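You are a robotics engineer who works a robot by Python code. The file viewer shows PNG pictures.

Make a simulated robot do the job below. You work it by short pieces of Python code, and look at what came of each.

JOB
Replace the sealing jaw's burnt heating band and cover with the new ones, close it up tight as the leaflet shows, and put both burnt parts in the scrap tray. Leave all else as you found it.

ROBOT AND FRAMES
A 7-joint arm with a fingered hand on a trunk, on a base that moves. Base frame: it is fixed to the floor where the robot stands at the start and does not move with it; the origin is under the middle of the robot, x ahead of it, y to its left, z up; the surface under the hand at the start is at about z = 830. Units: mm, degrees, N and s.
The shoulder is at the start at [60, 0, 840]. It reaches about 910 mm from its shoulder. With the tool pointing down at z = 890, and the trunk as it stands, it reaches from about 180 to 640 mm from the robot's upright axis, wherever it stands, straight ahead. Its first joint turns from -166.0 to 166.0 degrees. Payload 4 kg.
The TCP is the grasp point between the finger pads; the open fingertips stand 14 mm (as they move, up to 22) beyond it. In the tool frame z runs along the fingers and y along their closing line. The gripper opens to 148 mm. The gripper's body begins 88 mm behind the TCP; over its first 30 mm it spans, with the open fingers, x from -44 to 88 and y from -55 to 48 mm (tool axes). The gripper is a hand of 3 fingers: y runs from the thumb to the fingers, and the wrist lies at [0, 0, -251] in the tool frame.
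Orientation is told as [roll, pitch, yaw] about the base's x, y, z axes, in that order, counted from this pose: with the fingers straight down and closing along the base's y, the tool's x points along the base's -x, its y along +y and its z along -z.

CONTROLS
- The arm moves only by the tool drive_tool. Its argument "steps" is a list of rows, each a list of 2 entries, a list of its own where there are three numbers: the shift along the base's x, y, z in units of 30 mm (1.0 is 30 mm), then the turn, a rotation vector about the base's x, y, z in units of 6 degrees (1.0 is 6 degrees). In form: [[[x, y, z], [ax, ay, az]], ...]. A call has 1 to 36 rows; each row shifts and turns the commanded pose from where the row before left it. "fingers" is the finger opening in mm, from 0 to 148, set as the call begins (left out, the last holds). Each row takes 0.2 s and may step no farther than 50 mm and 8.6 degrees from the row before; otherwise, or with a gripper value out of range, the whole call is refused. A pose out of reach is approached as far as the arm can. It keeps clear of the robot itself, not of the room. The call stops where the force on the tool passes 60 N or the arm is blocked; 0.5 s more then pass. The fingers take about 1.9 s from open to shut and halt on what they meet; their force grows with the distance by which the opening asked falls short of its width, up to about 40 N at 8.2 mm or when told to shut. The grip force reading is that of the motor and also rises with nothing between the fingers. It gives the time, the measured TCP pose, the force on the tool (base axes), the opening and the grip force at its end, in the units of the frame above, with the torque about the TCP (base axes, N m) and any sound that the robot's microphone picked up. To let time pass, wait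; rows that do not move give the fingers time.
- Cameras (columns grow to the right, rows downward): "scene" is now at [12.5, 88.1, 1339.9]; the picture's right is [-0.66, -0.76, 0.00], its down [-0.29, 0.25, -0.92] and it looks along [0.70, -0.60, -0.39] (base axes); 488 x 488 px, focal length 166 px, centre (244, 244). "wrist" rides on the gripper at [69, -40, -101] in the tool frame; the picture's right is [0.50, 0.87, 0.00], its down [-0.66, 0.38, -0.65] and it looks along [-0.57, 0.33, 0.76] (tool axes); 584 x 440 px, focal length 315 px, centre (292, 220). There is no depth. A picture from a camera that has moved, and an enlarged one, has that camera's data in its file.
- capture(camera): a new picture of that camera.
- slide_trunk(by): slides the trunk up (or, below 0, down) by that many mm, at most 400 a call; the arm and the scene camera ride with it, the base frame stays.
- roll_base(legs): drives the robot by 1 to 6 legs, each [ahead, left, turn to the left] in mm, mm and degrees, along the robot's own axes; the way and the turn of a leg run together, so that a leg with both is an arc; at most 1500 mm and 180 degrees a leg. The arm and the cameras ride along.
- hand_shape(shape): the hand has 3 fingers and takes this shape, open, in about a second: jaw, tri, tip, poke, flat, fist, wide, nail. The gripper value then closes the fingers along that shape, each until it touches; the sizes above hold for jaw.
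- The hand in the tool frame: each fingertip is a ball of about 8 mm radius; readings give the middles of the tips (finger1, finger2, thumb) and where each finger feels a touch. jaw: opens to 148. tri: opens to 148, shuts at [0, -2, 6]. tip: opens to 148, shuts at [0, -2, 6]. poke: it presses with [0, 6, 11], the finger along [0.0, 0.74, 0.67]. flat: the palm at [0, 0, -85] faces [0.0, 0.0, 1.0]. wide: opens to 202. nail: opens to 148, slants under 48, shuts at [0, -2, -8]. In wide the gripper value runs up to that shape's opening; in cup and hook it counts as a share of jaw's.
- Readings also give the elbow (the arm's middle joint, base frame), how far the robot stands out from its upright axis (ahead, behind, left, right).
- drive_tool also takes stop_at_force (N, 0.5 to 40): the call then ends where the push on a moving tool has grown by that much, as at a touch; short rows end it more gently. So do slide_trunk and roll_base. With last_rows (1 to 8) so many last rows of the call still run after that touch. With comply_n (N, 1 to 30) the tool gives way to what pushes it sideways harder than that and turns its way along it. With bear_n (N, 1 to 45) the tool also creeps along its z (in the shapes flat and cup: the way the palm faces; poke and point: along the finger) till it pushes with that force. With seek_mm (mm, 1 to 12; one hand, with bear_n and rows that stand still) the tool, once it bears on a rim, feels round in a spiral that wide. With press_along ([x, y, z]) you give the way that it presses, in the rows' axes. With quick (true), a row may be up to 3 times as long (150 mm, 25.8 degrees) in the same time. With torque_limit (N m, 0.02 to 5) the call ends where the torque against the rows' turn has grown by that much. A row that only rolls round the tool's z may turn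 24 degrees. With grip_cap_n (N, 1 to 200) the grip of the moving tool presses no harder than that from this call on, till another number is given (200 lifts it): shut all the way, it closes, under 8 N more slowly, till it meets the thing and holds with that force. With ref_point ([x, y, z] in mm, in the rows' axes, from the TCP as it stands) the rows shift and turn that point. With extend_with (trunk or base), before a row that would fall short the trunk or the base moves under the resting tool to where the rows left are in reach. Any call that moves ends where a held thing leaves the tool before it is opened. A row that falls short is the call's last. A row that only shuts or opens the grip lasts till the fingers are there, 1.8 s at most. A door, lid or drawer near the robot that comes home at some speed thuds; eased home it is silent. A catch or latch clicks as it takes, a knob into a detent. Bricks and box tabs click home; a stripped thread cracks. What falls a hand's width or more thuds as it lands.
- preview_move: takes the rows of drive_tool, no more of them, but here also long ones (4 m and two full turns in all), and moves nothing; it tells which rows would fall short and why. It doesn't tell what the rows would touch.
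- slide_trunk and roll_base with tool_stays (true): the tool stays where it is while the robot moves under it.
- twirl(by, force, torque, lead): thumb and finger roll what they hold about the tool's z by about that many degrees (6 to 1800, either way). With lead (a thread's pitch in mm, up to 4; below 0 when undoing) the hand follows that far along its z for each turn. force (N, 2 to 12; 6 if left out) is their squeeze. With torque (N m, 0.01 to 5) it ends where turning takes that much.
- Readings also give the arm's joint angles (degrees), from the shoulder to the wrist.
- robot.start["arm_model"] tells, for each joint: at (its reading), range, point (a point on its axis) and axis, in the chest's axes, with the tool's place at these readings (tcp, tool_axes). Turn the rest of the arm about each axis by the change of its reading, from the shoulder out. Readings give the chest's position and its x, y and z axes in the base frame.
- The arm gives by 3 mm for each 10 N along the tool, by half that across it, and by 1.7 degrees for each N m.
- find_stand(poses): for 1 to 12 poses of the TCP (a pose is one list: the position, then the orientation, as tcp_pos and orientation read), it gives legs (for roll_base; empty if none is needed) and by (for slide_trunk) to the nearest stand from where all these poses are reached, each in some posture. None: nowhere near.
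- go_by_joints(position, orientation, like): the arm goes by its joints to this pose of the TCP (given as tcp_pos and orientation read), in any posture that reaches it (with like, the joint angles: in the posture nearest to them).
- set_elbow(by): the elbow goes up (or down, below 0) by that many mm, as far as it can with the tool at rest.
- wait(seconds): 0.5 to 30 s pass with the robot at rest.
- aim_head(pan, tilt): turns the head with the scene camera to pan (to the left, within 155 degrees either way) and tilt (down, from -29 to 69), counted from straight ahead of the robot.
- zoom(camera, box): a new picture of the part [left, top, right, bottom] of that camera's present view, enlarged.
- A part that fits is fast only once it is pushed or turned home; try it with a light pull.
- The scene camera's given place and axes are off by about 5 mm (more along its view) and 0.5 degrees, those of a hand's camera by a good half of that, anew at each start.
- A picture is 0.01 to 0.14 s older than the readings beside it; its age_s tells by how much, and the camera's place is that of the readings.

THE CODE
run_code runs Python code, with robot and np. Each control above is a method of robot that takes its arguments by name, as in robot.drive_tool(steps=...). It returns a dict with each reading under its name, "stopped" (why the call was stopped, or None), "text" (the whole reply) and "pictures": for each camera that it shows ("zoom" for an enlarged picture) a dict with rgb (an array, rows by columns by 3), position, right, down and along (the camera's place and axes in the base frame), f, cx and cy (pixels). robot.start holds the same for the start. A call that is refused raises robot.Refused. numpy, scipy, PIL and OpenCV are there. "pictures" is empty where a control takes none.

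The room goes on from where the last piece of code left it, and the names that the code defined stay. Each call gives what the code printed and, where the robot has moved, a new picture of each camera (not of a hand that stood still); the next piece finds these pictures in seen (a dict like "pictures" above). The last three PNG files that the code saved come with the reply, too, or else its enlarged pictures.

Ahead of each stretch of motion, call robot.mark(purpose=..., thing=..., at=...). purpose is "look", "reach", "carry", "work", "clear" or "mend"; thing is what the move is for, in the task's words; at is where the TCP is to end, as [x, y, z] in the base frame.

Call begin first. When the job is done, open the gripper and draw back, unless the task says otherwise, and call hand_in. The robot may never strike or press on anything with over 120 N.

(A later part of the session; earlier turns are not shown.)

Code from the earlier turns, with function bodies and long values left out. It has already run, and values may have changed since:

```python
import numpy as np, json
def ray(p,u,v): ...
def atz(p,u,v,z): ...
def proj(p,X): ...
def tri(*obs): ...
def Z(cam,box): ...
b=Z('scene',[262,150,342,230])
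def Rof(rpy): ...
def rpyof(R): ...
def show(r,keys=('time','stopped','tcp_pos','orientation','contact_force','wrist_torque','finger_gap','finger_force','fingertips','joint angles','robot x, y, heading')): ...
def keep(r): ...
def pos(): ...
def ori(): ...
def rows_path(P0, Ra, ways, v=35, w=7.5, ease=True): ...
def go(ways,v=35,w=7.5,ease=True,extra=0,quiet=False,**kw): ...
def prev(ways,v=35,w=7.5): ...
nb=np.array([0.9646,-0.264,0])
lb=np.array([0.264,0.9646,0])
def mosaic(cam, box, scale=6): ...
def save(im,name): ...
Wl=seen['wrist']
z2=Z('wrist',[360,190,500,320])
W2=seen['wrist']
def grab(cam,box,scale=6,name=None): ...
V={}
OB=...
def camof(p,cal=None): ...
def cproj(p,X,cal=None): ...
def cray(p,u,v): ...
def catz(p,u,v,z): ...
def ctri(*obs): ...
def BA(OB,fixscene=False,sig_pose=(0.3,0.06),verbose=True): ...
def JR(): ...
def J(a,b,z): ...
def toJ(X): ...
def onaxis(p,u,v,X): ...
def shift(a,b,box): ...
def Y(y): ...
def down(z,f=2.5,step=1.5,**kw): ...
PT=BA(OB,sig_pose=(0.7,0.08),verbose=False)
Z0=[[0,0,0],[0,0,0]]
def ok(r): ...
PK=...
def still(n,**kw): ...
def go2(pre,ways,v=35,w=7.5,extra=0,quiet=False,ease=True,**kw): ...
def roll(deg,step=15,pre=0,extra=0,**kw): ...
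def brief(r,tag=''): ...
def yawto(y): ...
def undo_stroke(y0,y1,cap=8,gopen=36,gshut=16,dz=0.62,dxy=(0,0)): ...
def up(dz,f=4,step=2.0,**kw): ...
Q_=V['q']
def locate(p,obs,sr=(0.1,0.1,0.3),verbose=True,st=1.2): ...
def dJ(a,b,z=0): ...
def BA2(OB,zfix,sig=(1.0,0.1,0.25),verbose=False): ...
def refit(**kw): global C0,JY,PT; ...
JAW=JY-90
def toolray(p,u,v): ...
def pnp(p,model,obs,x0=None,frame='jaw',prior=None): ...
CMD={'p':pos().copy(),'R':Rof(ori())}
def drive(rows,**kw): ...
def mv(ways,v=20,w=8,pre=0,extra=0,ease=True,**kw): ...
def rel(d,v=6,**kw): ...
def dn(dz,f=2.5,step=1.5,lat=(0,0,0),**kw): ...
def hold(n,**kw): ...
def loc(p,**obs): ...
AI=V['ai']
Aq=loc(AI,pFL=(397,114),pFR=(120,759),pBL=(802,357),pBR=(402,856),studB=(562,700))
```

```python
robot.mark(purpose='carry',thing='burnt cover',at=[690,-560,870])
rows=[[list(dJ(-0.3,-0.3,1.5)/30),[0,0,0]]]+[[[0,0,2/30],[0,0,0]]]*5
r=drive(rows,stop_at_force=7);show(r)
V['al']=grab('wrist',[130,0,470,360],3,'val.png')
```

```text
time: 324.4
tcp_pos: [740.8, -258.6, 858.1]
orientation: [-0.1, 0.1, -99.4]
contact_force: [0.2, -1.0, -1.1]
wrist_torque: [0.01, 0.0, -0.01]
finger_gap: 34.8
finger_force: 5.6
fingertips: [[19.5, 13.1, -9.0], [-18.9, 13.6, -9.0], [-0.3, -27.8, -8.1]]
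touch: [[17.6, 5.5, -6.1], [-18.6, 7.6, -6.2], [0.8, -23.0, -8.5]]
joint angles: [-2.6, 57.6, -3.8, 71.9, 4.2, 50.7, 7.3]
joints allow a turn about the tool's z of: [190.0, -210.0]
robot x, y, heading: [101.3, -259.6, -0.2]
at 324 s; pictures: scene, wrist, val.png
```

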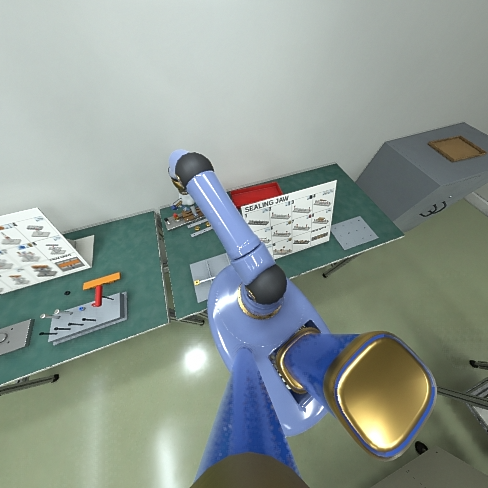

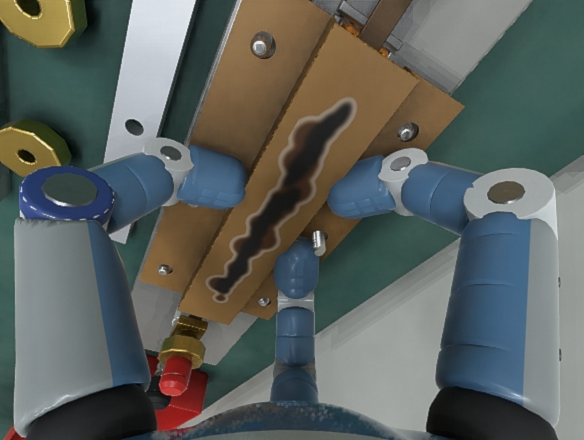

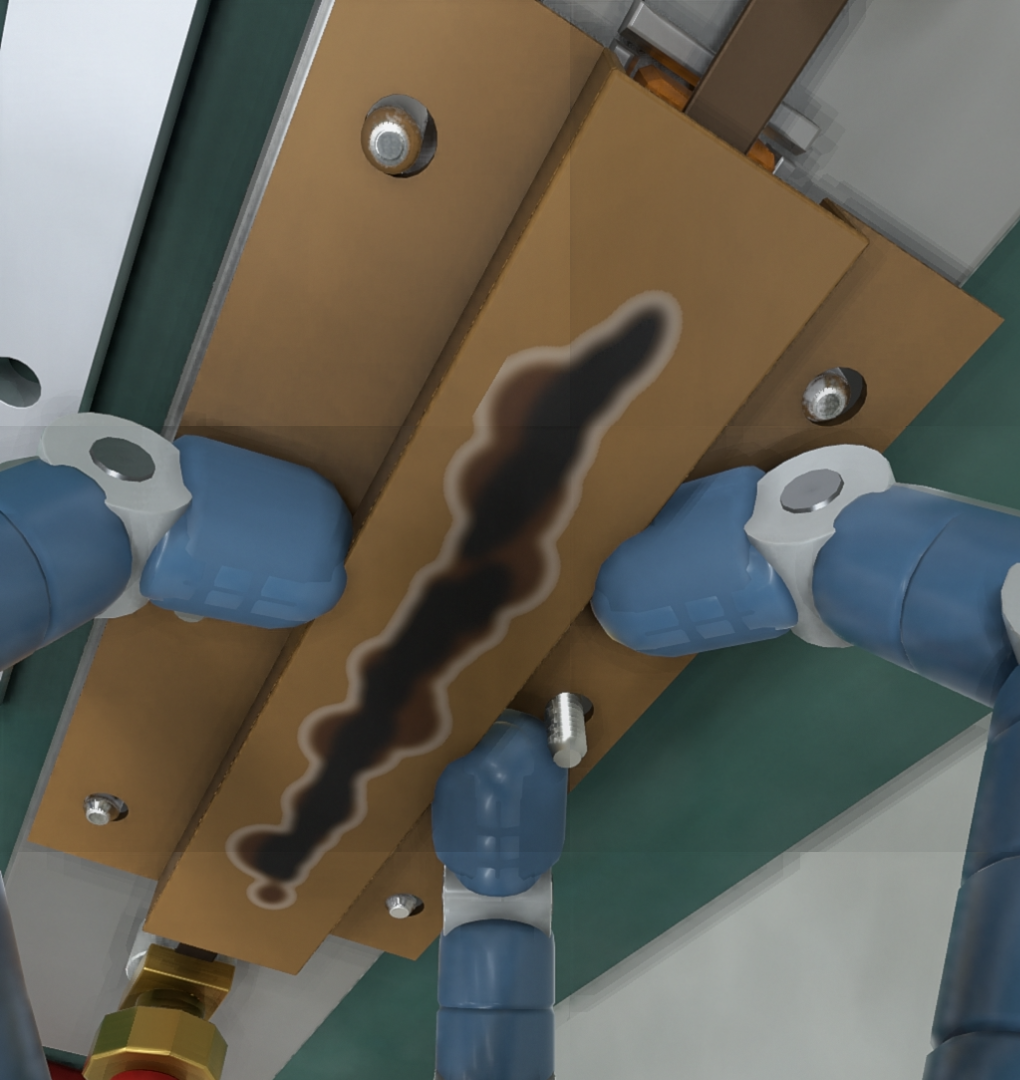

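```python
r=ok(drive([[[0,0,2.5/30],[0,0,0]]]*5+[[[0,0,6/30],[0,0,0]]]+[[[0,0,10/30],[0,0,0]]]*3+[[[0,0,5/30],[0,0,0]]],stop_at_force=7));show(r)
z2['cam']='wrist';AH=V['ah']
def toB(X): return np.array([X@nb,X@lb,X[2]])
T_nl=ctri((Q_,108,1052),(z2,333,135));T_fl=ctri((AH,275,1028),(z2,428,218));T_fr=ctri((z2,85,405),(W2,393,233))
print(T_nl,T_fl,T_fr);zt=T_nl[0][2]
T=[T_nl[0],T_fl[0],catz(W2,393,233,zt),catz(W2,355,205,zt)]
print([toB(t) for t in T],'bottom',toB(catz(Q_,130,951,830)),toB(catz(AH,289,937,830)),toB(catz(W2,353,196,830)))
Tc=np.mean(T,0);print(Tc,np.degrees(np.arctan2(-(T[0]-T[3])[0],(T[0]-T[3])[1])))
print('leaf top',toB(ctri((Wl,430,268),(b|{'cam':'scene'},87,92))[0]),toB(ctri((Wl,246,383),(W2,226,294))[0]))
```

```text
time: 327.5
tcp_pos: [740.9, -257.6, 911.7]
orientation: [-0.1, 0.1, -99.4]
contact_force: [-0.4, -0.1, 0.4]
wrist_torque: [0.01, -0.03, 0.03]
finger_gap: 35.6
finger_force: 4.1
fingertips: [[20.2, 12.9, -9.3], [-20.1, 13.1, -8.5], [-0.3, -27.8, -8.1]]
touch: [[19.4, 6.2, -6.7], [-19.1, 5.5, -5.8], [-0.1, -23.0, -8.8]]
joint angles: [-2.7, 52.2, -4.0, 72.3, 3.9, 55.7, 7.4]
joints allow a turn about the tool's z of: [190.0, -210.0]
robot x, y, heading: [101.3, -259.6, -0.2]
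(array([ 637. , -465.3,  862.9]), [0.18, 0.18]) (array([ 746. , -504.1,  862.4]), [1.11, 1.11]) (array([ 641.8, -763.9,  872.9]), [3.93, 3.93])
[array([ 737.3, -280.7,  862.9]), array([ 852.7, -289.3,  862.4]), array([ 834.4, -571.1,  862.9]), array([ 717.9, -565.5,  862.9])] bottom [ 735.8 -281.5  830. ] [ 850.8 -285.8  830. ] [ 720.6 -567.   830. ]
[ 645.  -618.8  862.8] -19.18968090802042
leaf top [ 543.6 -251.8 1085.5] [ 530.5 -667.4 1093.7]
at 327 s; pictures: scene, wrist
```

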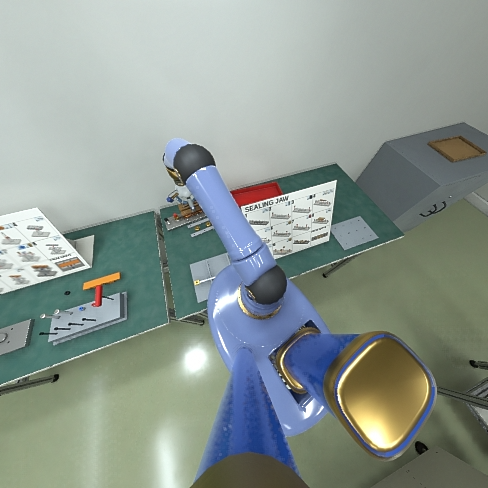

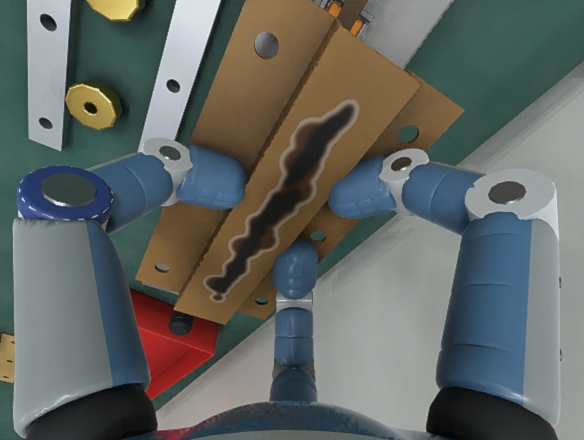

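```python
TY=-19.2
def Tr(a,b,z):
    t=np.radians(TY);p=np.array([645,-618.8,0])+np.array([np.cos(t)*a-np.sin(t)*b,np.sin(t)*a+np.cos(t)*b,0]);p[2]=z;return p
ways=[(J(5,-150,925),Y(-104)),(Tr(10,70,915),Y(TY-91)),(Tr(10,55,885),Y(TY-91))]
print(robot.preview_move(steps=rows_path(CMD['p'],CMD['R'],ways,22,8))['text'])
robot.mark(purpose='carry',thing='burnt cover',at=list(Tr(10,55,851)))
r=ok(mv(ways,v=22));print(r['elbow'],r['joint angles'])
V['am']=grab('wrist',[0,0,584,440],2,'vam.png')
```

```text
every row is in reach
fingertips at the last pose, as now bent (base frame): [[692.0, -556.0, 894.0], [678.0, -594.0, 894.0], [646.0, -561.0, 893.0]]
 331.3 [672.8, -571.5, 883.7] [0.1, 0.1, -110.2] F [-0.4, 0.2, 0.1] T -0.02 gap 35.0 3.9  
[432.4, -408.7, 1280.8] [28.2, 58.0, -6.1, 66.0, 6.4, 56.2, -14.8]
at 331 s; pictures: scene, wrist, vam.png
```

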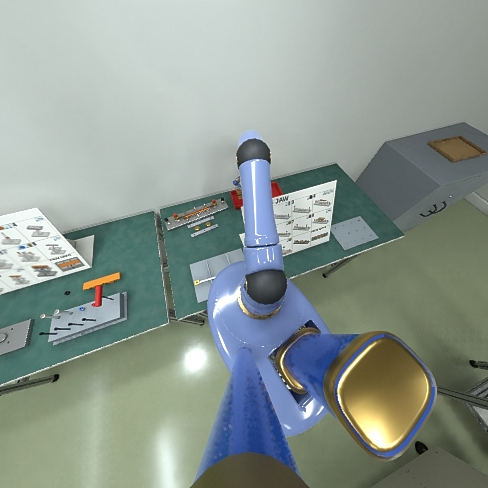

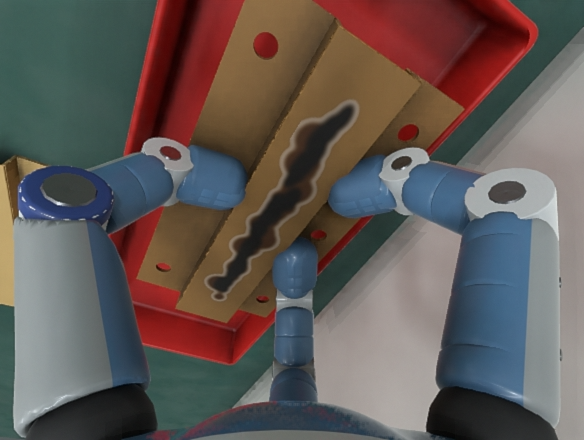

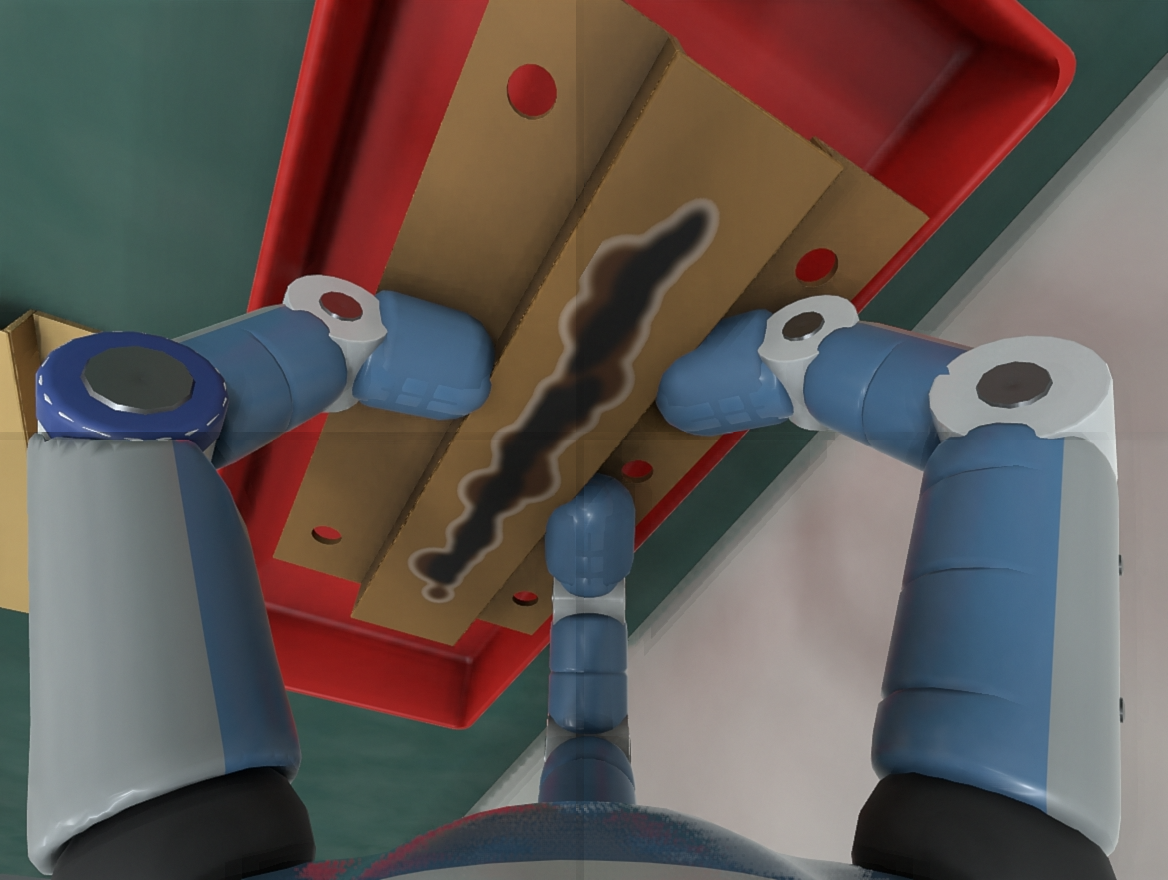

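```python
AM=V['am']
def toT(X):
    t=np.radians(TY);d=np.array(X)-[645,-618.8,0];return np.array([np.cos(t)*d[0]+np.sin(t)*d[1],-np.sin(t)*d[0]+np.cos(t)*d[1],X[2]])
print([toT(catz(AM,u,v,863)) for u,v in [(315,0),(248,305),(1060,105),(635,552),(1020,5),(285,690)]],toT(pos()))
print('floor',[toT(catz(AM,u,v,833)) for u,v in [(975,45),(470,657)]])
r=dn(885-849,f=2,step=4)
```

```text
[array([-60.9,  90.5, 863. ]), array([-60.5,  26.5, 863. ]), array([ 60.8, 140. , 863. ]), array([ 60.9,  -4.8, 863. ]), array([ 41.3, 146.3, 863. ]), array([ -16.3, -147.8,  863. ])] [ 10.7  53.8 883.7]
floor [array([ 55.7, 142.5, 833. ]), array([  55.6, -138.3,  833. ])]
time: 333.5
tcp_pos: [672.7, -571.1, 848.4]
orientation: [0.1, 0.1, -110.2]
contact_force: [-0.9, 0.6, -0.5]
wrist_torque: [-0.01, 0.0, -0.02]
finger_gap: 35.5
finger_force: 4.4
fingertips: [[20.2, 12.9, -9.3], [-20.0, 13.0, -9.6], [-0.3, -27.8, -8.1]]
touch: [[18.7, 5.5, -7.3], [-19.4, 6.7, -6.2], [-0.2, -23.0, -7.7]]
joint angles: [28.3, 61.7, -5.8, 65.4, 6.5, 53.0, -14.8]
joints allow a turn about the tool's z of: [210.0, -180.0]
robot x, y, heading: [101.3, -259.6, -0.2]
at 334 s; pictures: scene, wrist
```

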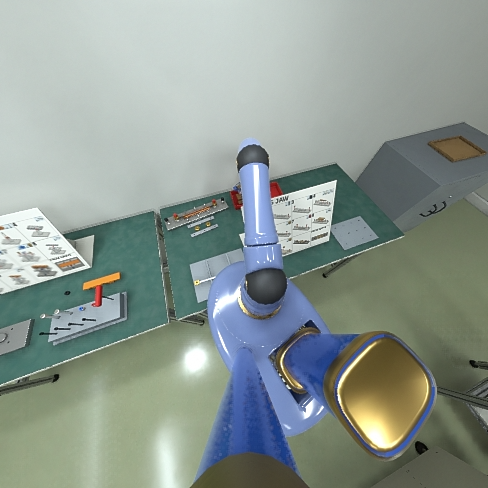

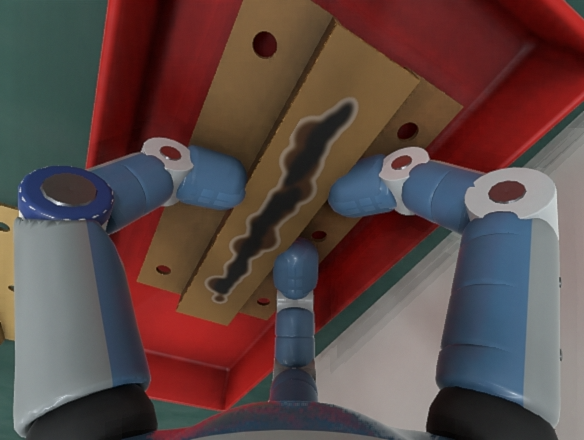

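```python
r=dn(10,f=2,step=2.5)
robot.mark(purpose='clear',thing='burnt cover',at=list(Tr(10,55,915)))
r=ok(mv([(CMD['p']+[0,0,45],None),(Tr(5,70,930),Y(TY-88))],v=15,pre=2,fingers=47))
V['an']=grab('wrist',[0,0,584,440],2,'van.png')
```

```text
time: 334.6
tcp_pos: [673.9, -570.4, 838.6]
orientation: [0.1, 0.1, -110.2]
contact_force: [0.0, 0.2, 0.2]
wrist_torque: [-0.02, 0.05, 0.02]
finger_gap: 35.5
finger_force: 3.8
fingertips: [[20.2, 12.9, -9.3], [-20.0, 13.0, -9.6], [-0.3, -27.8, -8.1]]
touch: [[19.5, 6.0, -7.0], [-19.3, 7.2, -5.6], [0.0, -23.4, -7.6]]
joint angles: [28.3, 62.9, -5.8, 65.0, 6.6, 52.3, -14.7]
joints allow a turn about the tool's z of: [210.0, -180.0]
robot x, y, heading: [101.3, -259.6, -0.2]
 337.9 [672.6, -554.6, 929.4] [0.4, -0.1, -107.5] F [-0.5, 0.4, 0.1] T -0.03 gap 47.9 0.1
at 338 s; pictures: scene, wrist, van.png
```

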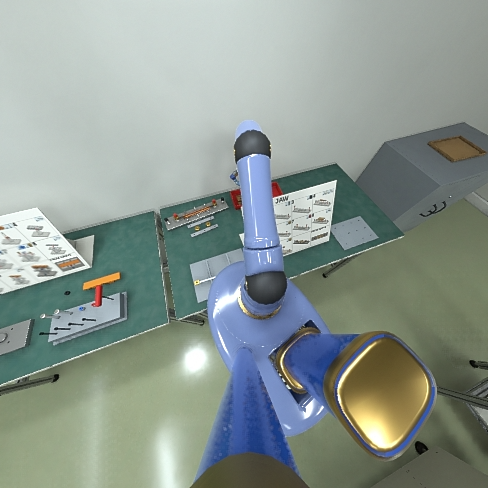

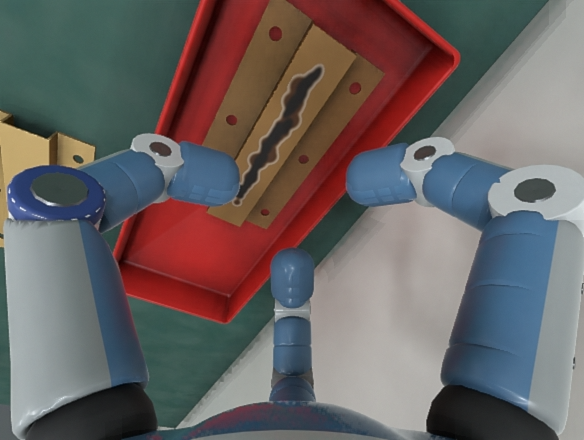

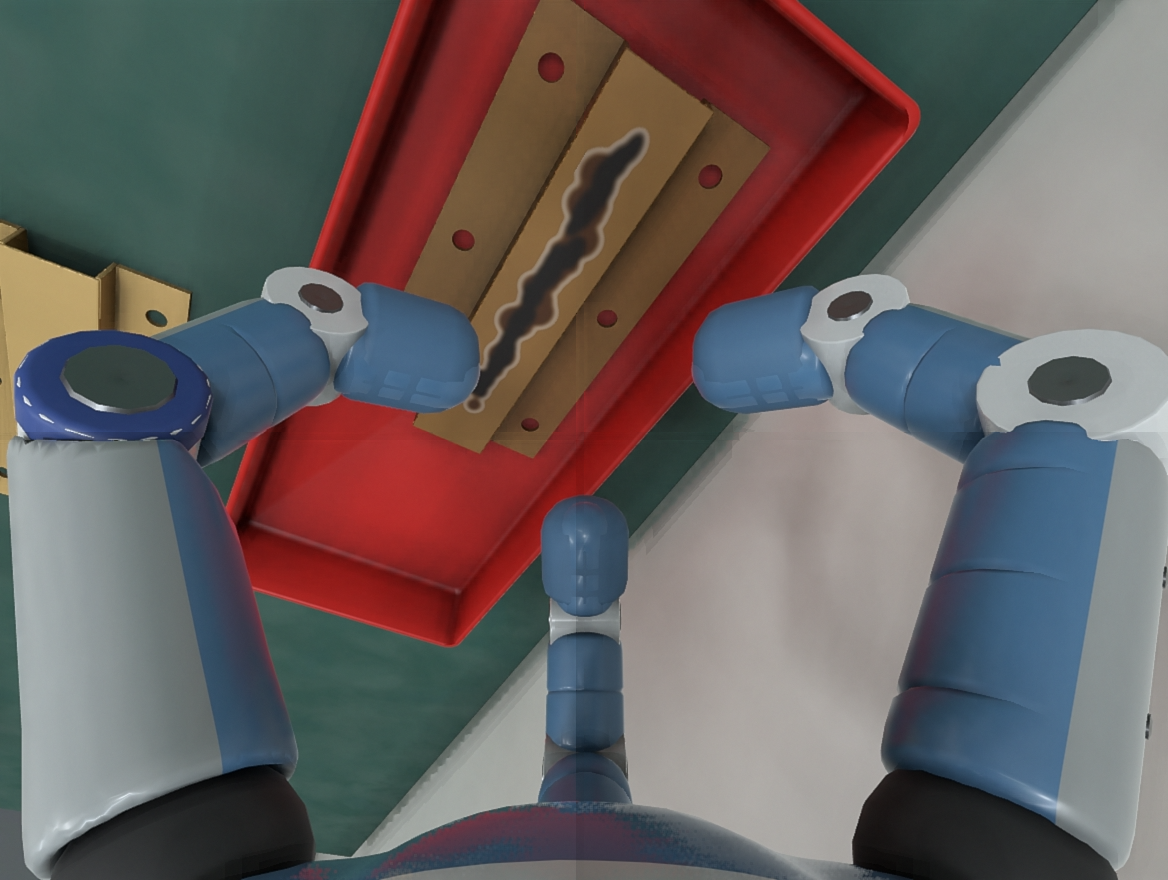

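```python
AN=V['an']
print('new cover',toB(catz(AN,190,292,832)),toB(catz(AN,156,318,832)),toB(catz(AN,100,279,842.3)),toB(catz(AM,35,313,842.3)))
robot.mark(purpose='reach',thing='right red cap',at=list(J(0,-108.3,890)))
r=keep(robot.hand_shape(shape='tip'));brief(r)
r=ok(mv([(J(0,-125,935),Y(JAW)),(J(0,-108.3,920),Y(JAW))],v=20,fingers=34,extra=1));print(r['fingertips'])
V['ao']=grab('wrist',[150,0,470,300],5,'vao.png')
V['sao']=grab('scene',[158,185,240,240],6,'sao.png')
```

```text
new cover [ 685.1 -444.8  832. ] [ 675.3 -461.7  832. ] [ 662.2 -445.3  842.3] [ 670.2 -437.9  842.3]
 338.8 [672.6, -554.8, 929.3] [0.4, -0.1, -107.5] F [0.1, -0.3, -0.3] T 0.0 gap 144.3 0.0  
 341.8 [715.9, -373.9, 919.5] [0.3, 0.2, -98.4] F [-0.1, 0.2, 0.9] T 0.01 gap 34.5 0.1  
[[21.8, 12.1, 4.5], [-20.5, 12.1, 6.3], [0.3, -25.0, 5.6]]
at 342 s; pictures: scene, wrist, vao.png, sao.png
```

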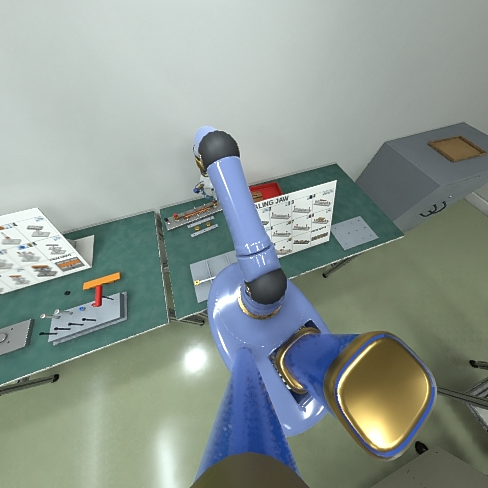

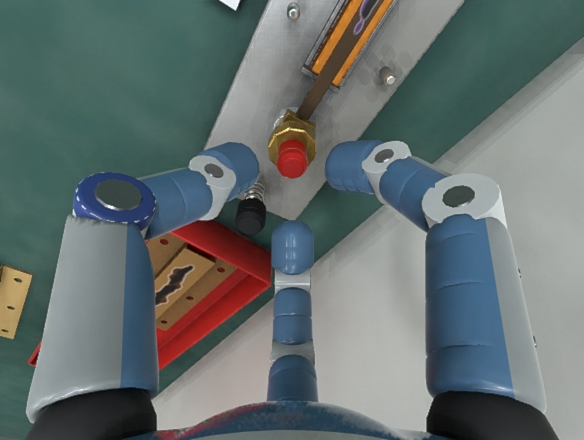

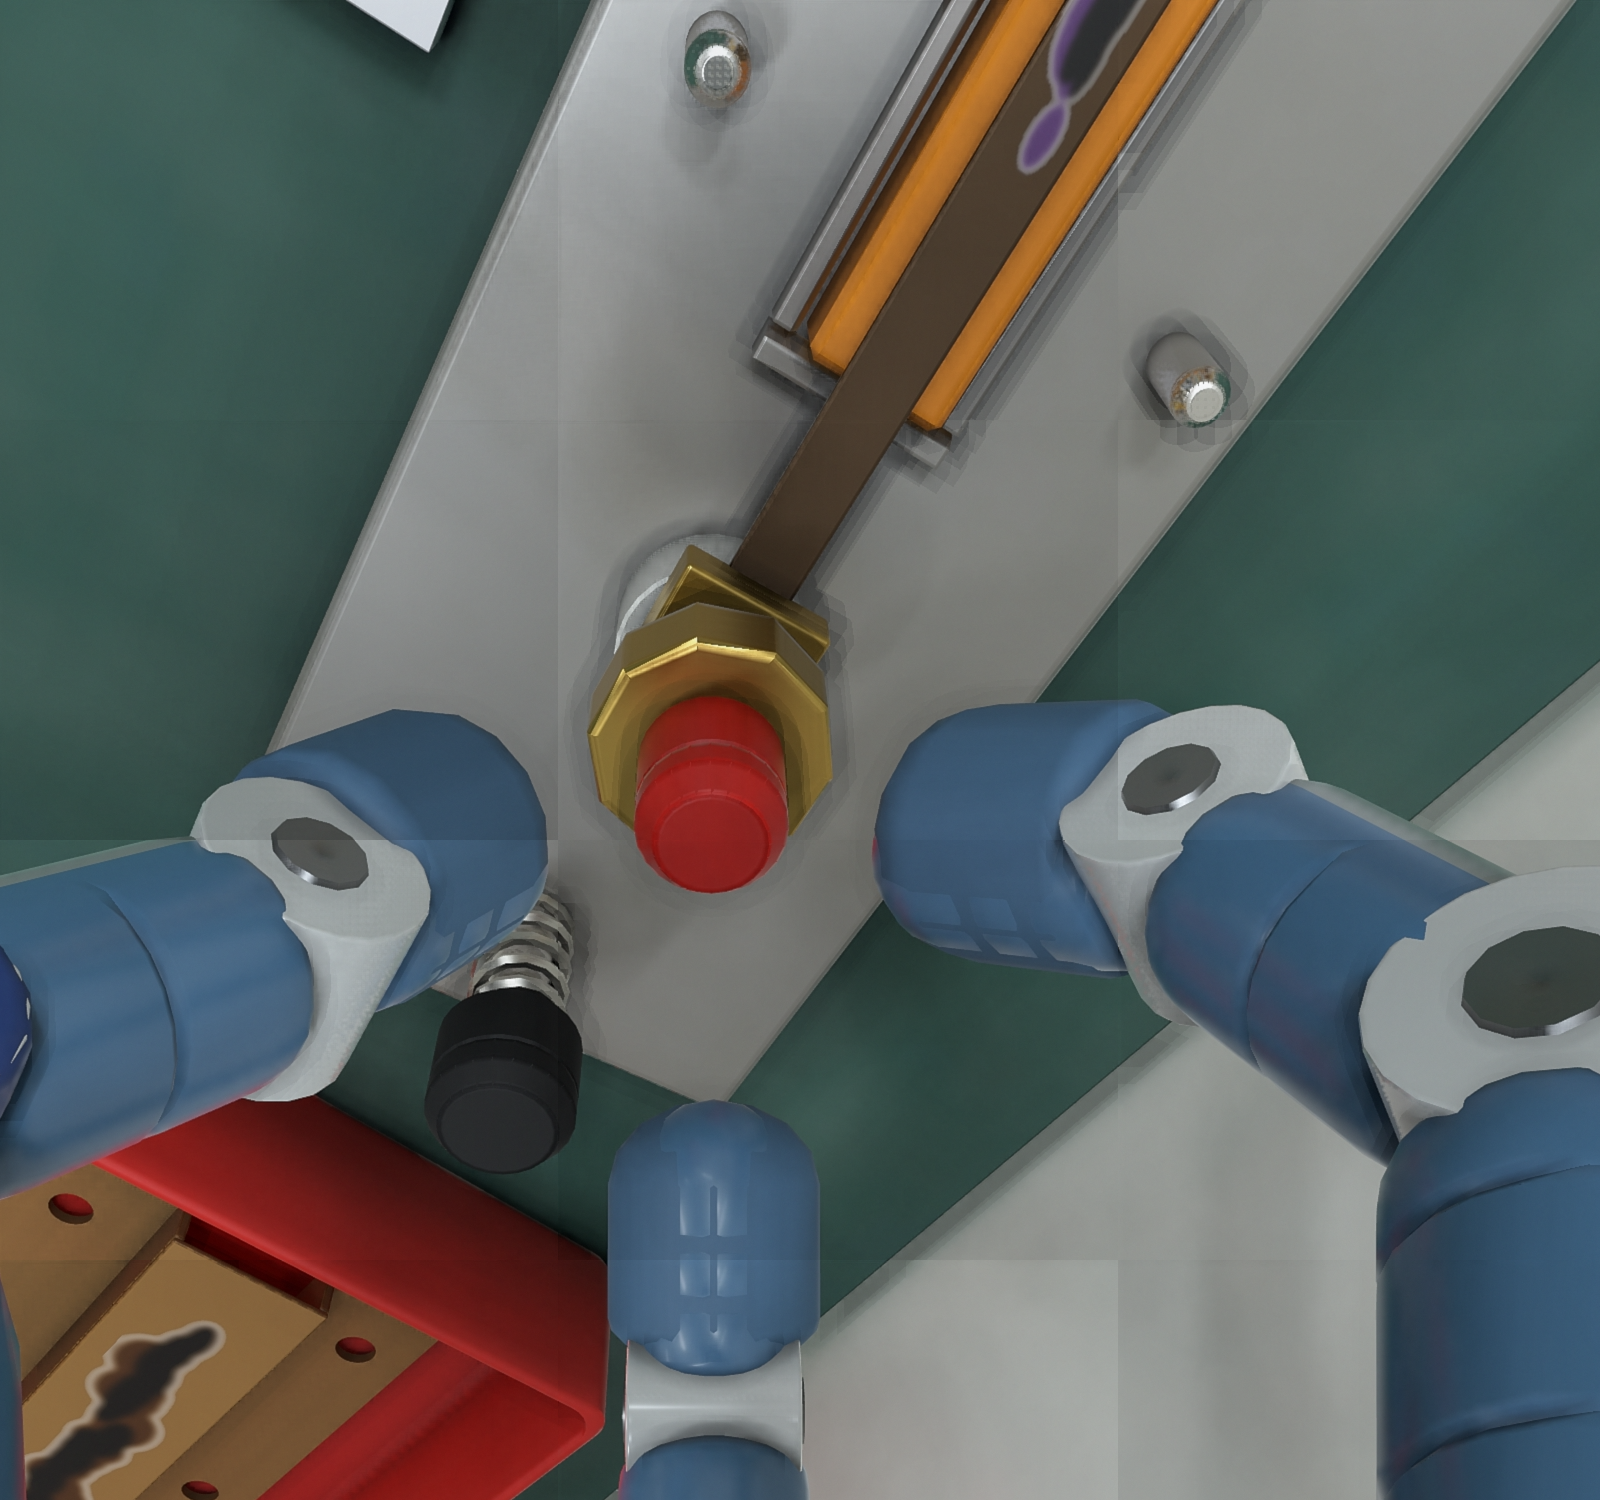

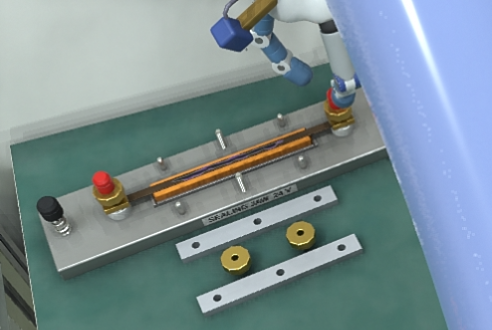

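```python
AO=V['ao']
obs=dict(pFR=(717,73),pBR=(1204,405),capR=(712,837),blkR=(497,1125))
for k,uv in obs.items(): OB[k].append((AO,)+uv)
Aq=loc(AO,**obs)
def oncyl(p,u,v,X,rad,near=True):
    o,d=cray(p,u,v);w=(o-X)[:2];A=d[:2]@d[:2];B=2*w@d[:2];Cc=w@w-rad**2;D=max(B*B-4*A*Cc,0);t=(-B+(-1 if near else 1)*np.sqrt(D))/(2*A);return o+t*d
ax=PT['capR']
print('nut corner top',oncyl(Aq,697,638,ax,13)[2],'bottom',oncyl(Aq,697,603,ax,13)[2])
print('nut width',np.linalg.norm(catz(Aq,588,733,875)-catz(Aq,833,780,875)))
print('cap dia',np.linalg.norm(catz(Aq,636,805,889)-catz(Aq,789,805,889)),'cap bottom',oncyl(Aq,712,697,ax,7)[2],'groove',oncyl(Aq,712,741,ax,7)[2],'shoulder',oncyl(Aq,712,762,ax,7)[2])
print('black dia',np.linalg.norm(catz(Aq,425,1100,882)-catz(Aq,580,1100,882)),'top dia',np.linalg.norm(catz(Aq,437,1125,886)-catz(Aq,556,1125,886)))
for uv in [(691,547),(689,566),(829,641),(829,623)]: print('lug',[toJ(catz(Aq,*uv,z)) for z in (854,856,858,860)])
print('band',[toJ(catz(Aq,u,v,854.5)) for u,v in [(732,566),(792,599),(1063,0),(1172,0)]])
print('pad',[toJ(catz(Aq,u,v,853)) for u,v in [(813,350),(937,428),(985,0),(1215,0)]])
print('rail',[toJ(catz(Aq,u,v,849)) for u,v in [(753,355),(932,468),(772,318),(950,430)]])
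for nm,e_,pts in [('f1',np.array([.866,.5,0]),[(1171,778),(1545,980)]),('th',np.array([0,-1.,0]),[(320,853)])]:
    n_=np.array([e_[1],-e_[0],0]);n_*=np.sign(n_@[69,-40,0])
    for u,v in pts:
        o,d=toolray(AO,u,v);t=(10-o@n_)/(d@n_);X=o+t*d;print(nm,'r',round(X@e_,1),'z',round(X[2],1))
e_=np.array([.866,.5,0]);n_=np.array([.5,-.866,0])
for u,v in [(1290,745),(1255,708),(1060,825),(1120,862),(1160,712),(1050,701),(940,715),(880,800),(1310,778),(1510,872)]:
    o,d=toolray(AO,u,v);t=((9 if u>1055 else 5)-o@n_)/(d@n_);X=o+t*d;print((round(X@e_,1),round(X[2],1)),end=' ')
```

```text
shift [0.19, 0.56, 1.26, 0.12, 0.06, 0.13] res [0.8, -0.7, -1.3, -2.4, 0.8, 6.0, -0.5, -3.5] 
 true tcp (jaw) [   0.4 -107.1  920.8] rpy [  0.2   0.3 -98.3]
 true - cmd (jaw axes) [0.4 1.2 0.8]
nut corner top 876.8748097138314 bottom 868.6065397799515
nut width 26.41836032162868
cap dia 14.952735915525837 cap bottom 877.6791550448369 groove 886.8300737822999 shoulder 890.9227759314931
black dia 18.522886384352727 top dia 14.0138931788993
lug [array([ -8.2, -98.2, 854. ]), array([ -8.6, -97.5, 856. ]), array([ -9. , -96.8, 858. ]), array([ -9.3, -96.1, 860. ])]
lug [array([  -7.3, -100.2,  854. ]), array([ -7.7, -99.5, 856. ]), array([ -8.1, -98.8, 858. ]), array([ -8.5, -98. , 860. ])]
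lug [array([ 10.8, -99.9, 854. ]), array([ 10.2, -99.2, 856. ]), array([  9.6, -98.4, 858. ]), array([  9. , -97.7, 860. ])]
lug [array([  9.6, -98.1, 854. ]), array([  9.1, -97.4, 856. ]), array([  8.5, -96.7, 858. ]), array([  7.9, -96. , 860. ])]
band [array([ -3.3, -97.7, 854.5]), array([  4.4, -97.6, 854.5]), array([ -3.9, -38.7, 854.5]), array([  4.5, -33.8, 854.5])]
pad [array([ -7.3, -74.7, 853. ]), array([  8.1, -74.7, 853. ]), array([ -9.6, -42.1, 853. ]), array([  8.2, -31.9, 853. ])]
rail [array([-11.7, -79. , 849. ]), array([ 11.3, -79.2, 849. ]), array([-11.8, -75. , 849. ]), array([ 10.6, -75. , 849. ])]
f1 r 39.3 z -12.4
f1 r 51.3 z -42.2
th r 35.1 z -18.2
(np.float64(46.6), np.float64(-13.1)) (np.float64(45.8), np.float64(-7.4)) (np.float64(31.6), np.float64(-10.4)) (np.float64(34.5), np.float64(-17.3)) (np.float64(40.3), np.float64(-2.7)) (np.float64(33.1), np.float64(12.8)) (np.float64(24.2), np.float64(19.0)) (np.float64(17.9), np.float64(10.5)) (np.float64(46.7), np.float64(-17.4)) (np.float64(53.0), np.float64(-32.7))
at 342 s; pictures: none, as the robot has not moved
```

```python
r=ok(mv([(J(0,-108.9,891.3),Y(JAW))],v=7,fingers=28,stop_at_force=4))
robot.mark(purpose='work',thing='right red cap',at=list(J(0,-108.3,915)))
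r=ok(hold(4,fingers=6,grip_cap_n=12))
V['ap']=grab('wrist',[220,130,370,270],5,'vap.png')
```

```text
343.6 [716.7, -376.3, 889.5] [0.2, 0.2, -98.4] F [-0.3, 0.3, 0.5] T 0.04 gap 26.8 0.0  
time: 345.2
tcp_pos: [716.8, -376.2, 890.4]
orientation: [0.4, 0.2, -98.3]
contact_force: [0.8, 0.6, 2.0]
mean force: [-0.13, 0.3, 1.21]
wrist_torque: [0.05, -0.05, 0.02]
finger_gap: 13.0
finger_force: 12.0
fingertips: [[12.9, 7.3, 6.1], [-9.7, 5.9, 6.5], [1.4, -13.0, 5.1]]
touch: [[11.7, 7.1, 12.9], [-7.5, 7.0, 13.0], [2.0, -9.9, 6.4]]
joint angles: [10.0, 51.8, -3.0, 77.1, 3.4, 50.8, -5.7]
joints allow a turn about the tool's z of: [210.0, -200.0]
robot x, y, heading: [101.3, -259.6, -0.2]
at 345 s; pictures: scene, wrist, vap.png
```

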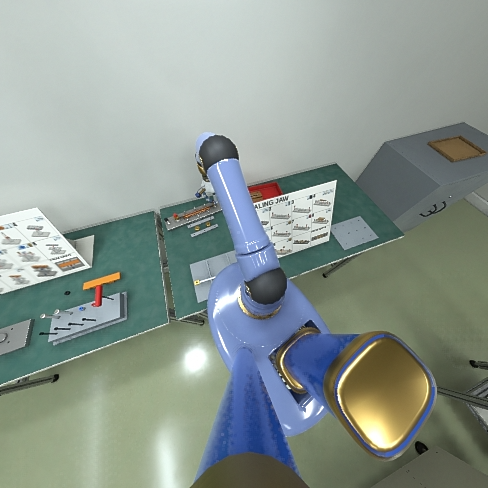

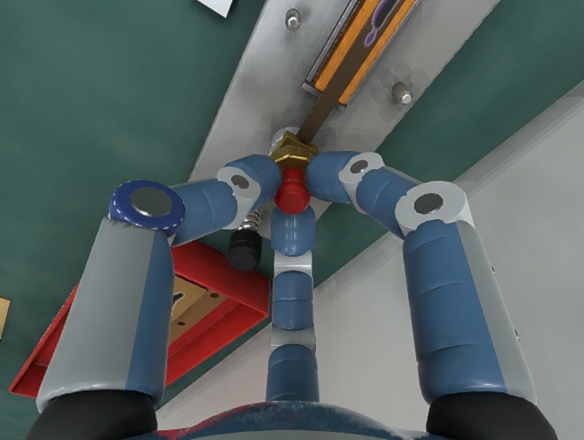

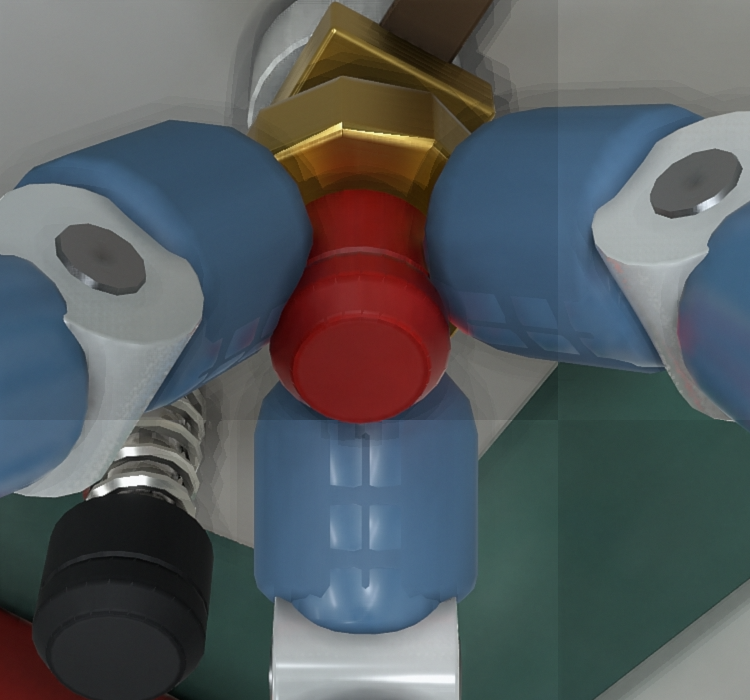

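```python
rows=[[[0,0,1.2/30],[0,0,0]],Z0,Z0]+[[[0,0,1.2/30],[0,0,0]]]*6
r=drive(rows,stop_at_force=18);show(r)
V['aq']=grab('wrist',[220,130,370,270],5,'vaq.png')
```

```text
time: 347.4
tcp_pos: [716.5, -374.8, 899.1]
orientation: [0.4, 0.2, -98.2]
contact_force: [-0.7, 0.4, 0.7]
wrist_torque: [0.02, 0.04, -0.01]
finger_gap: 12.2
finger_force: 11.7
fingertips: [[12.0, 6.6, 6.3], [-9.0, 5.1, 3.5], [0.3, -13.0, 4.8]]
touch: [[6.0, 5.2, 5.1], [-4.0, 3.3, 4.4], [1.5, -8.0, 5.3]]
joint angles: [9.8, 50.9, -3.2, 77.2, 3.3, 51.6, -5.5]
joints allow a turn about the tool's z of: [210.0, -200.0]
robot x, y, heading: [101.3, -259.6, -0.2]
heard: pop
at 347 s; pictures: scene, wrist, vaq.png
```

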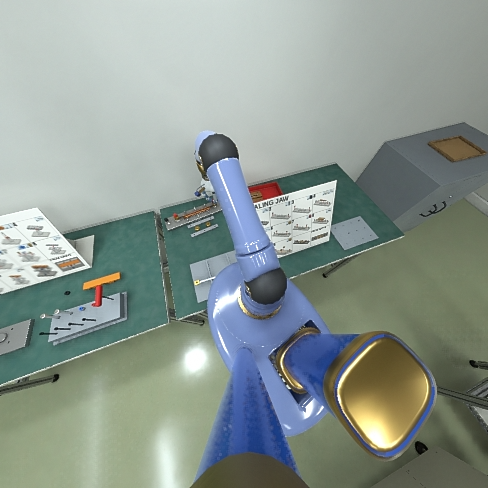

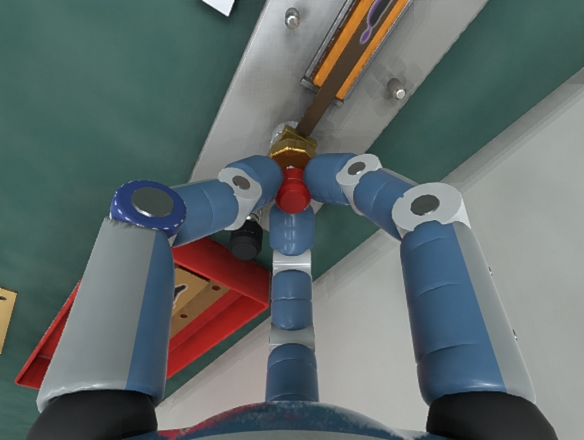

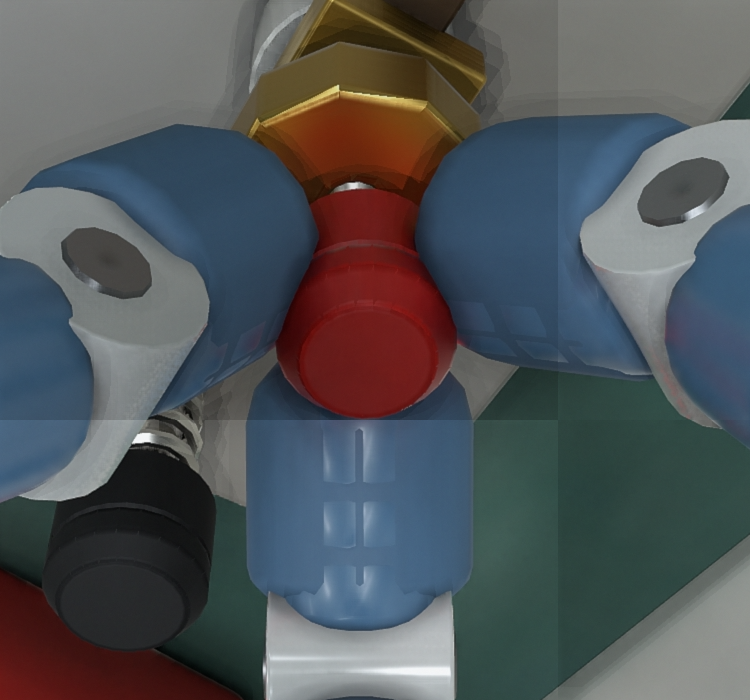

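```python
PK.update(nutR=J(-88,-118,0),capR=J(-88,-170,0),nutL=J(-88,118,0),capL=J(-142,118,0))
t=PK['capR'];p=CMD['p'].copy()
robot.mark(purpose='carry',thing='right red cap',at=[t[0],t[1],845])
r=ok(mv([(p+[0,0,14],None)],v=5,grip_cap_n=6,pre=1));print(r['fingertips'],r.get('touch'))
V['ar']=grab('wrist',[220,110,370,270],5,'var.png')
```

```text
348.9 [716.7, -375.8, 913.4] [0.4, 0.2, -98.2] F [-0.1, -0.2, 0.2] T 0.01 gap 13.0 6.1  
[[12.8, 7.0, 6.1], [-9.3, 4.3, 5.5], [1.1, -14.3, 4.7]] [[7.2, 3.6, 5.0], [-3.9, 3.0, 3.7], [2.2, -8.3, 4.4]]
at 349 s; pictures: scene, wrist, var.png
```

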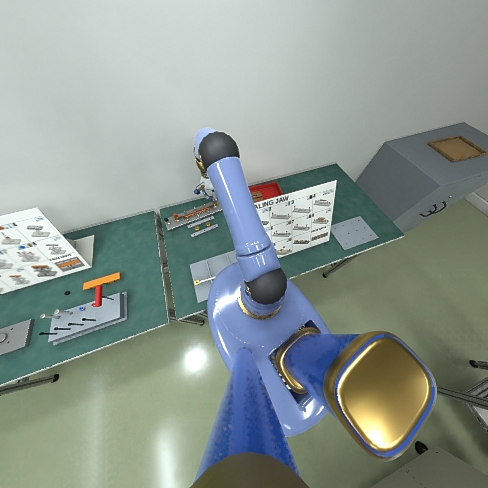

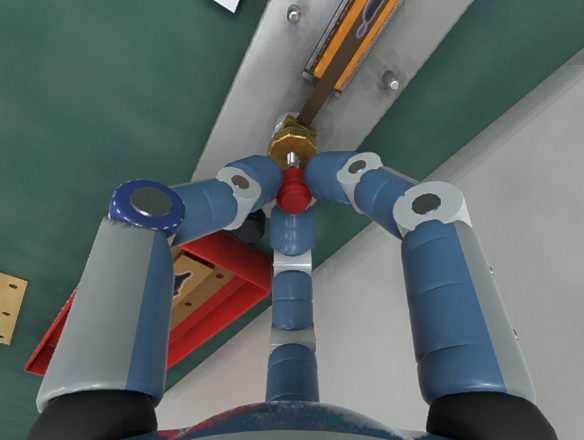

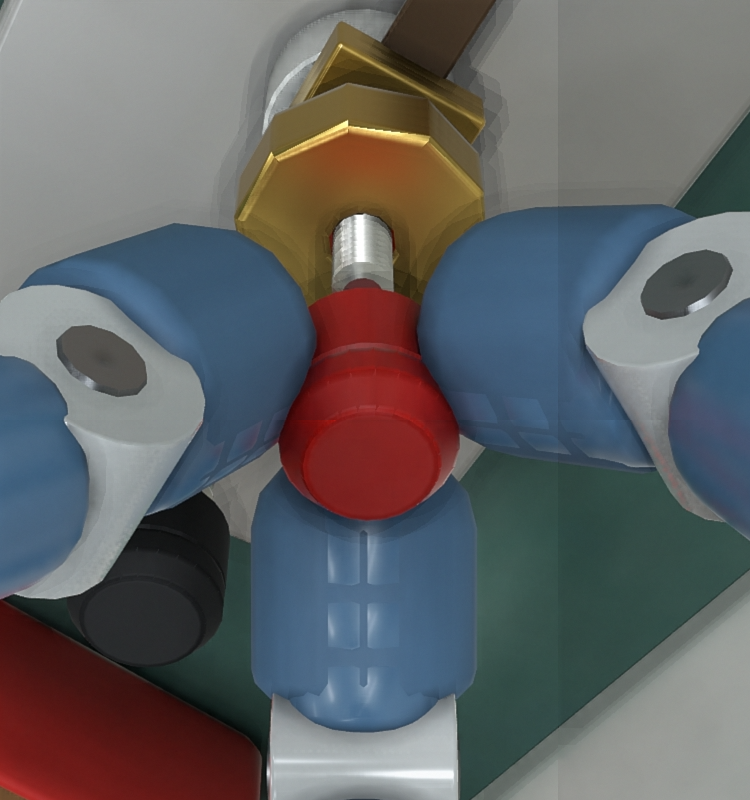

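```python
r=ok(mv([(J(-55,-140,908),Y(JAW)),(J(-88,-170,875),Y(JAW)),(J(-88,-170,852),Y(JAW))],v=16));print(r['elbow'])
r=dn(12,f=2)
V['as']=grab('wrist',[220,110,370,270],4,'vas.png')
```

```text
351.6 [620.5, -423.3, 852.0] [0.4, 0.1, -98.2] F [0.0, 0.3, 0.7] T -0.03 gap 13.1 6.2  
[415.8, -342.2, 1347.8]
time: 352.6
tcp_pos: [620.9, -423.6, 851.6]
orientation: [0.4, 0.1, -98.2]
contact_force: [-0.1, 1.6, 0.1]
wrist_torque: [-0.05, 0.0, -0.04]
finger_gap: 13.1
finger_force: 6.0
fingertips: [[12.8, 7.0, 6.1], [-9.3, 4.3, 5.5], [0.6, -13.8, 4.7]]
touch: [[8.0, 3.8, 4.7], [-3.5, 3.5, 3.9], [2.6, -8.2, 4.3]]
joint angles: [17.6, 45.7, -2.7, 99.5, 3.5, 34.6, -14.0]
joints allow a turn about the tool's z of: [230.0, -210.0]
robot x, y, heading: [101.3, -259.6, -0.2]
stopped in row 3: the force on the tool changed by as much as was asked; the commanded pose now lies on the row's line, as far along as the tool got
at 353 s; pictures: scene, wrist, vas.png
```

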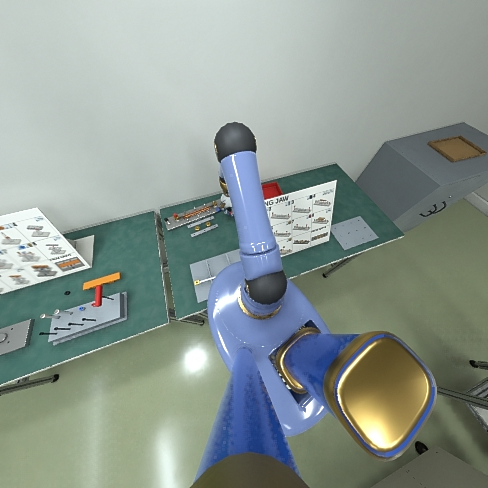

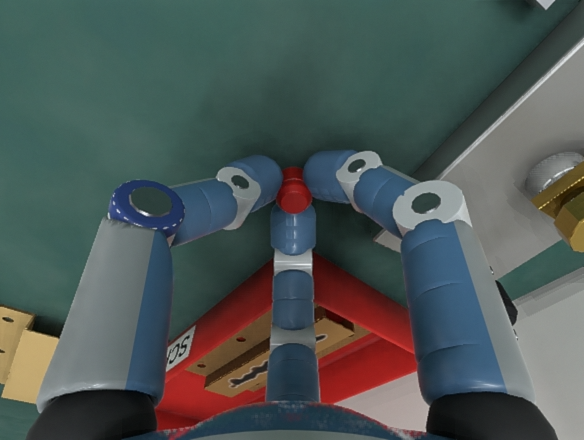

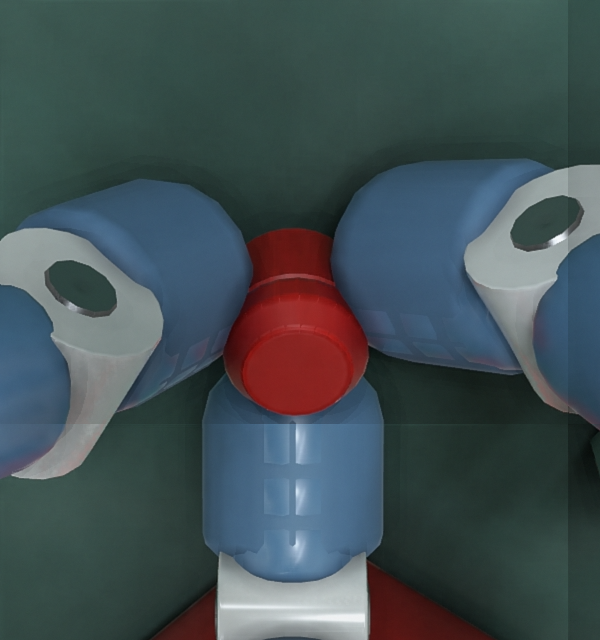

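```python
r=ok(mv([(J(-100,-160,854),Y(JAW)),(J(-128,-155,852),Y(JAW))],v=14))
r=dn(12,f=2)
PK['capR']=pos().copy()
V['as']=grab('wrist',[220,110,370,270],4,'vas.png')
```

```text
354.3 [581.2, -402.1, 851.0] [0.4, 0.2, -98.2] F [0.5, 0.8, 0.1] T -0.01 gap 12.3 6.0  
time: 355.9
tcp_pos: [581.5, -402.6, 845.4]
orientation: [0.4, 0.2, -98.2]
contact_force: [0.2, 0.9, 1.2]
wrist_torque: [-0.01, -0.01, 0.02]
finger_gap: 12.3
finger_force: 6.4
fingertips: [[12.0, 6.8, 5.7], [-8.8, 6.1, 4.7], [0.0, -13.2, 5.5]]
touch: [[8.1, 5.4, 6.6], [-3.3, 4.3, 3.9], [1.7, -7.6, 4.8]]
joint angles: [16.9, 42.0, -2.4, 109.5, 3.7, 28.2, -13.6]
joints allow a turn about the tool's z of: [230.0, -210.0]
robot x, y, heading: [101.3, -259.6, -0.2]
stopped in row 6: the force on the tool changed by as much as was asked; the commanded pose now lies on the row's line, as far along as the tool got
at 356 s; pictures: scene, wrist, vas.png
```

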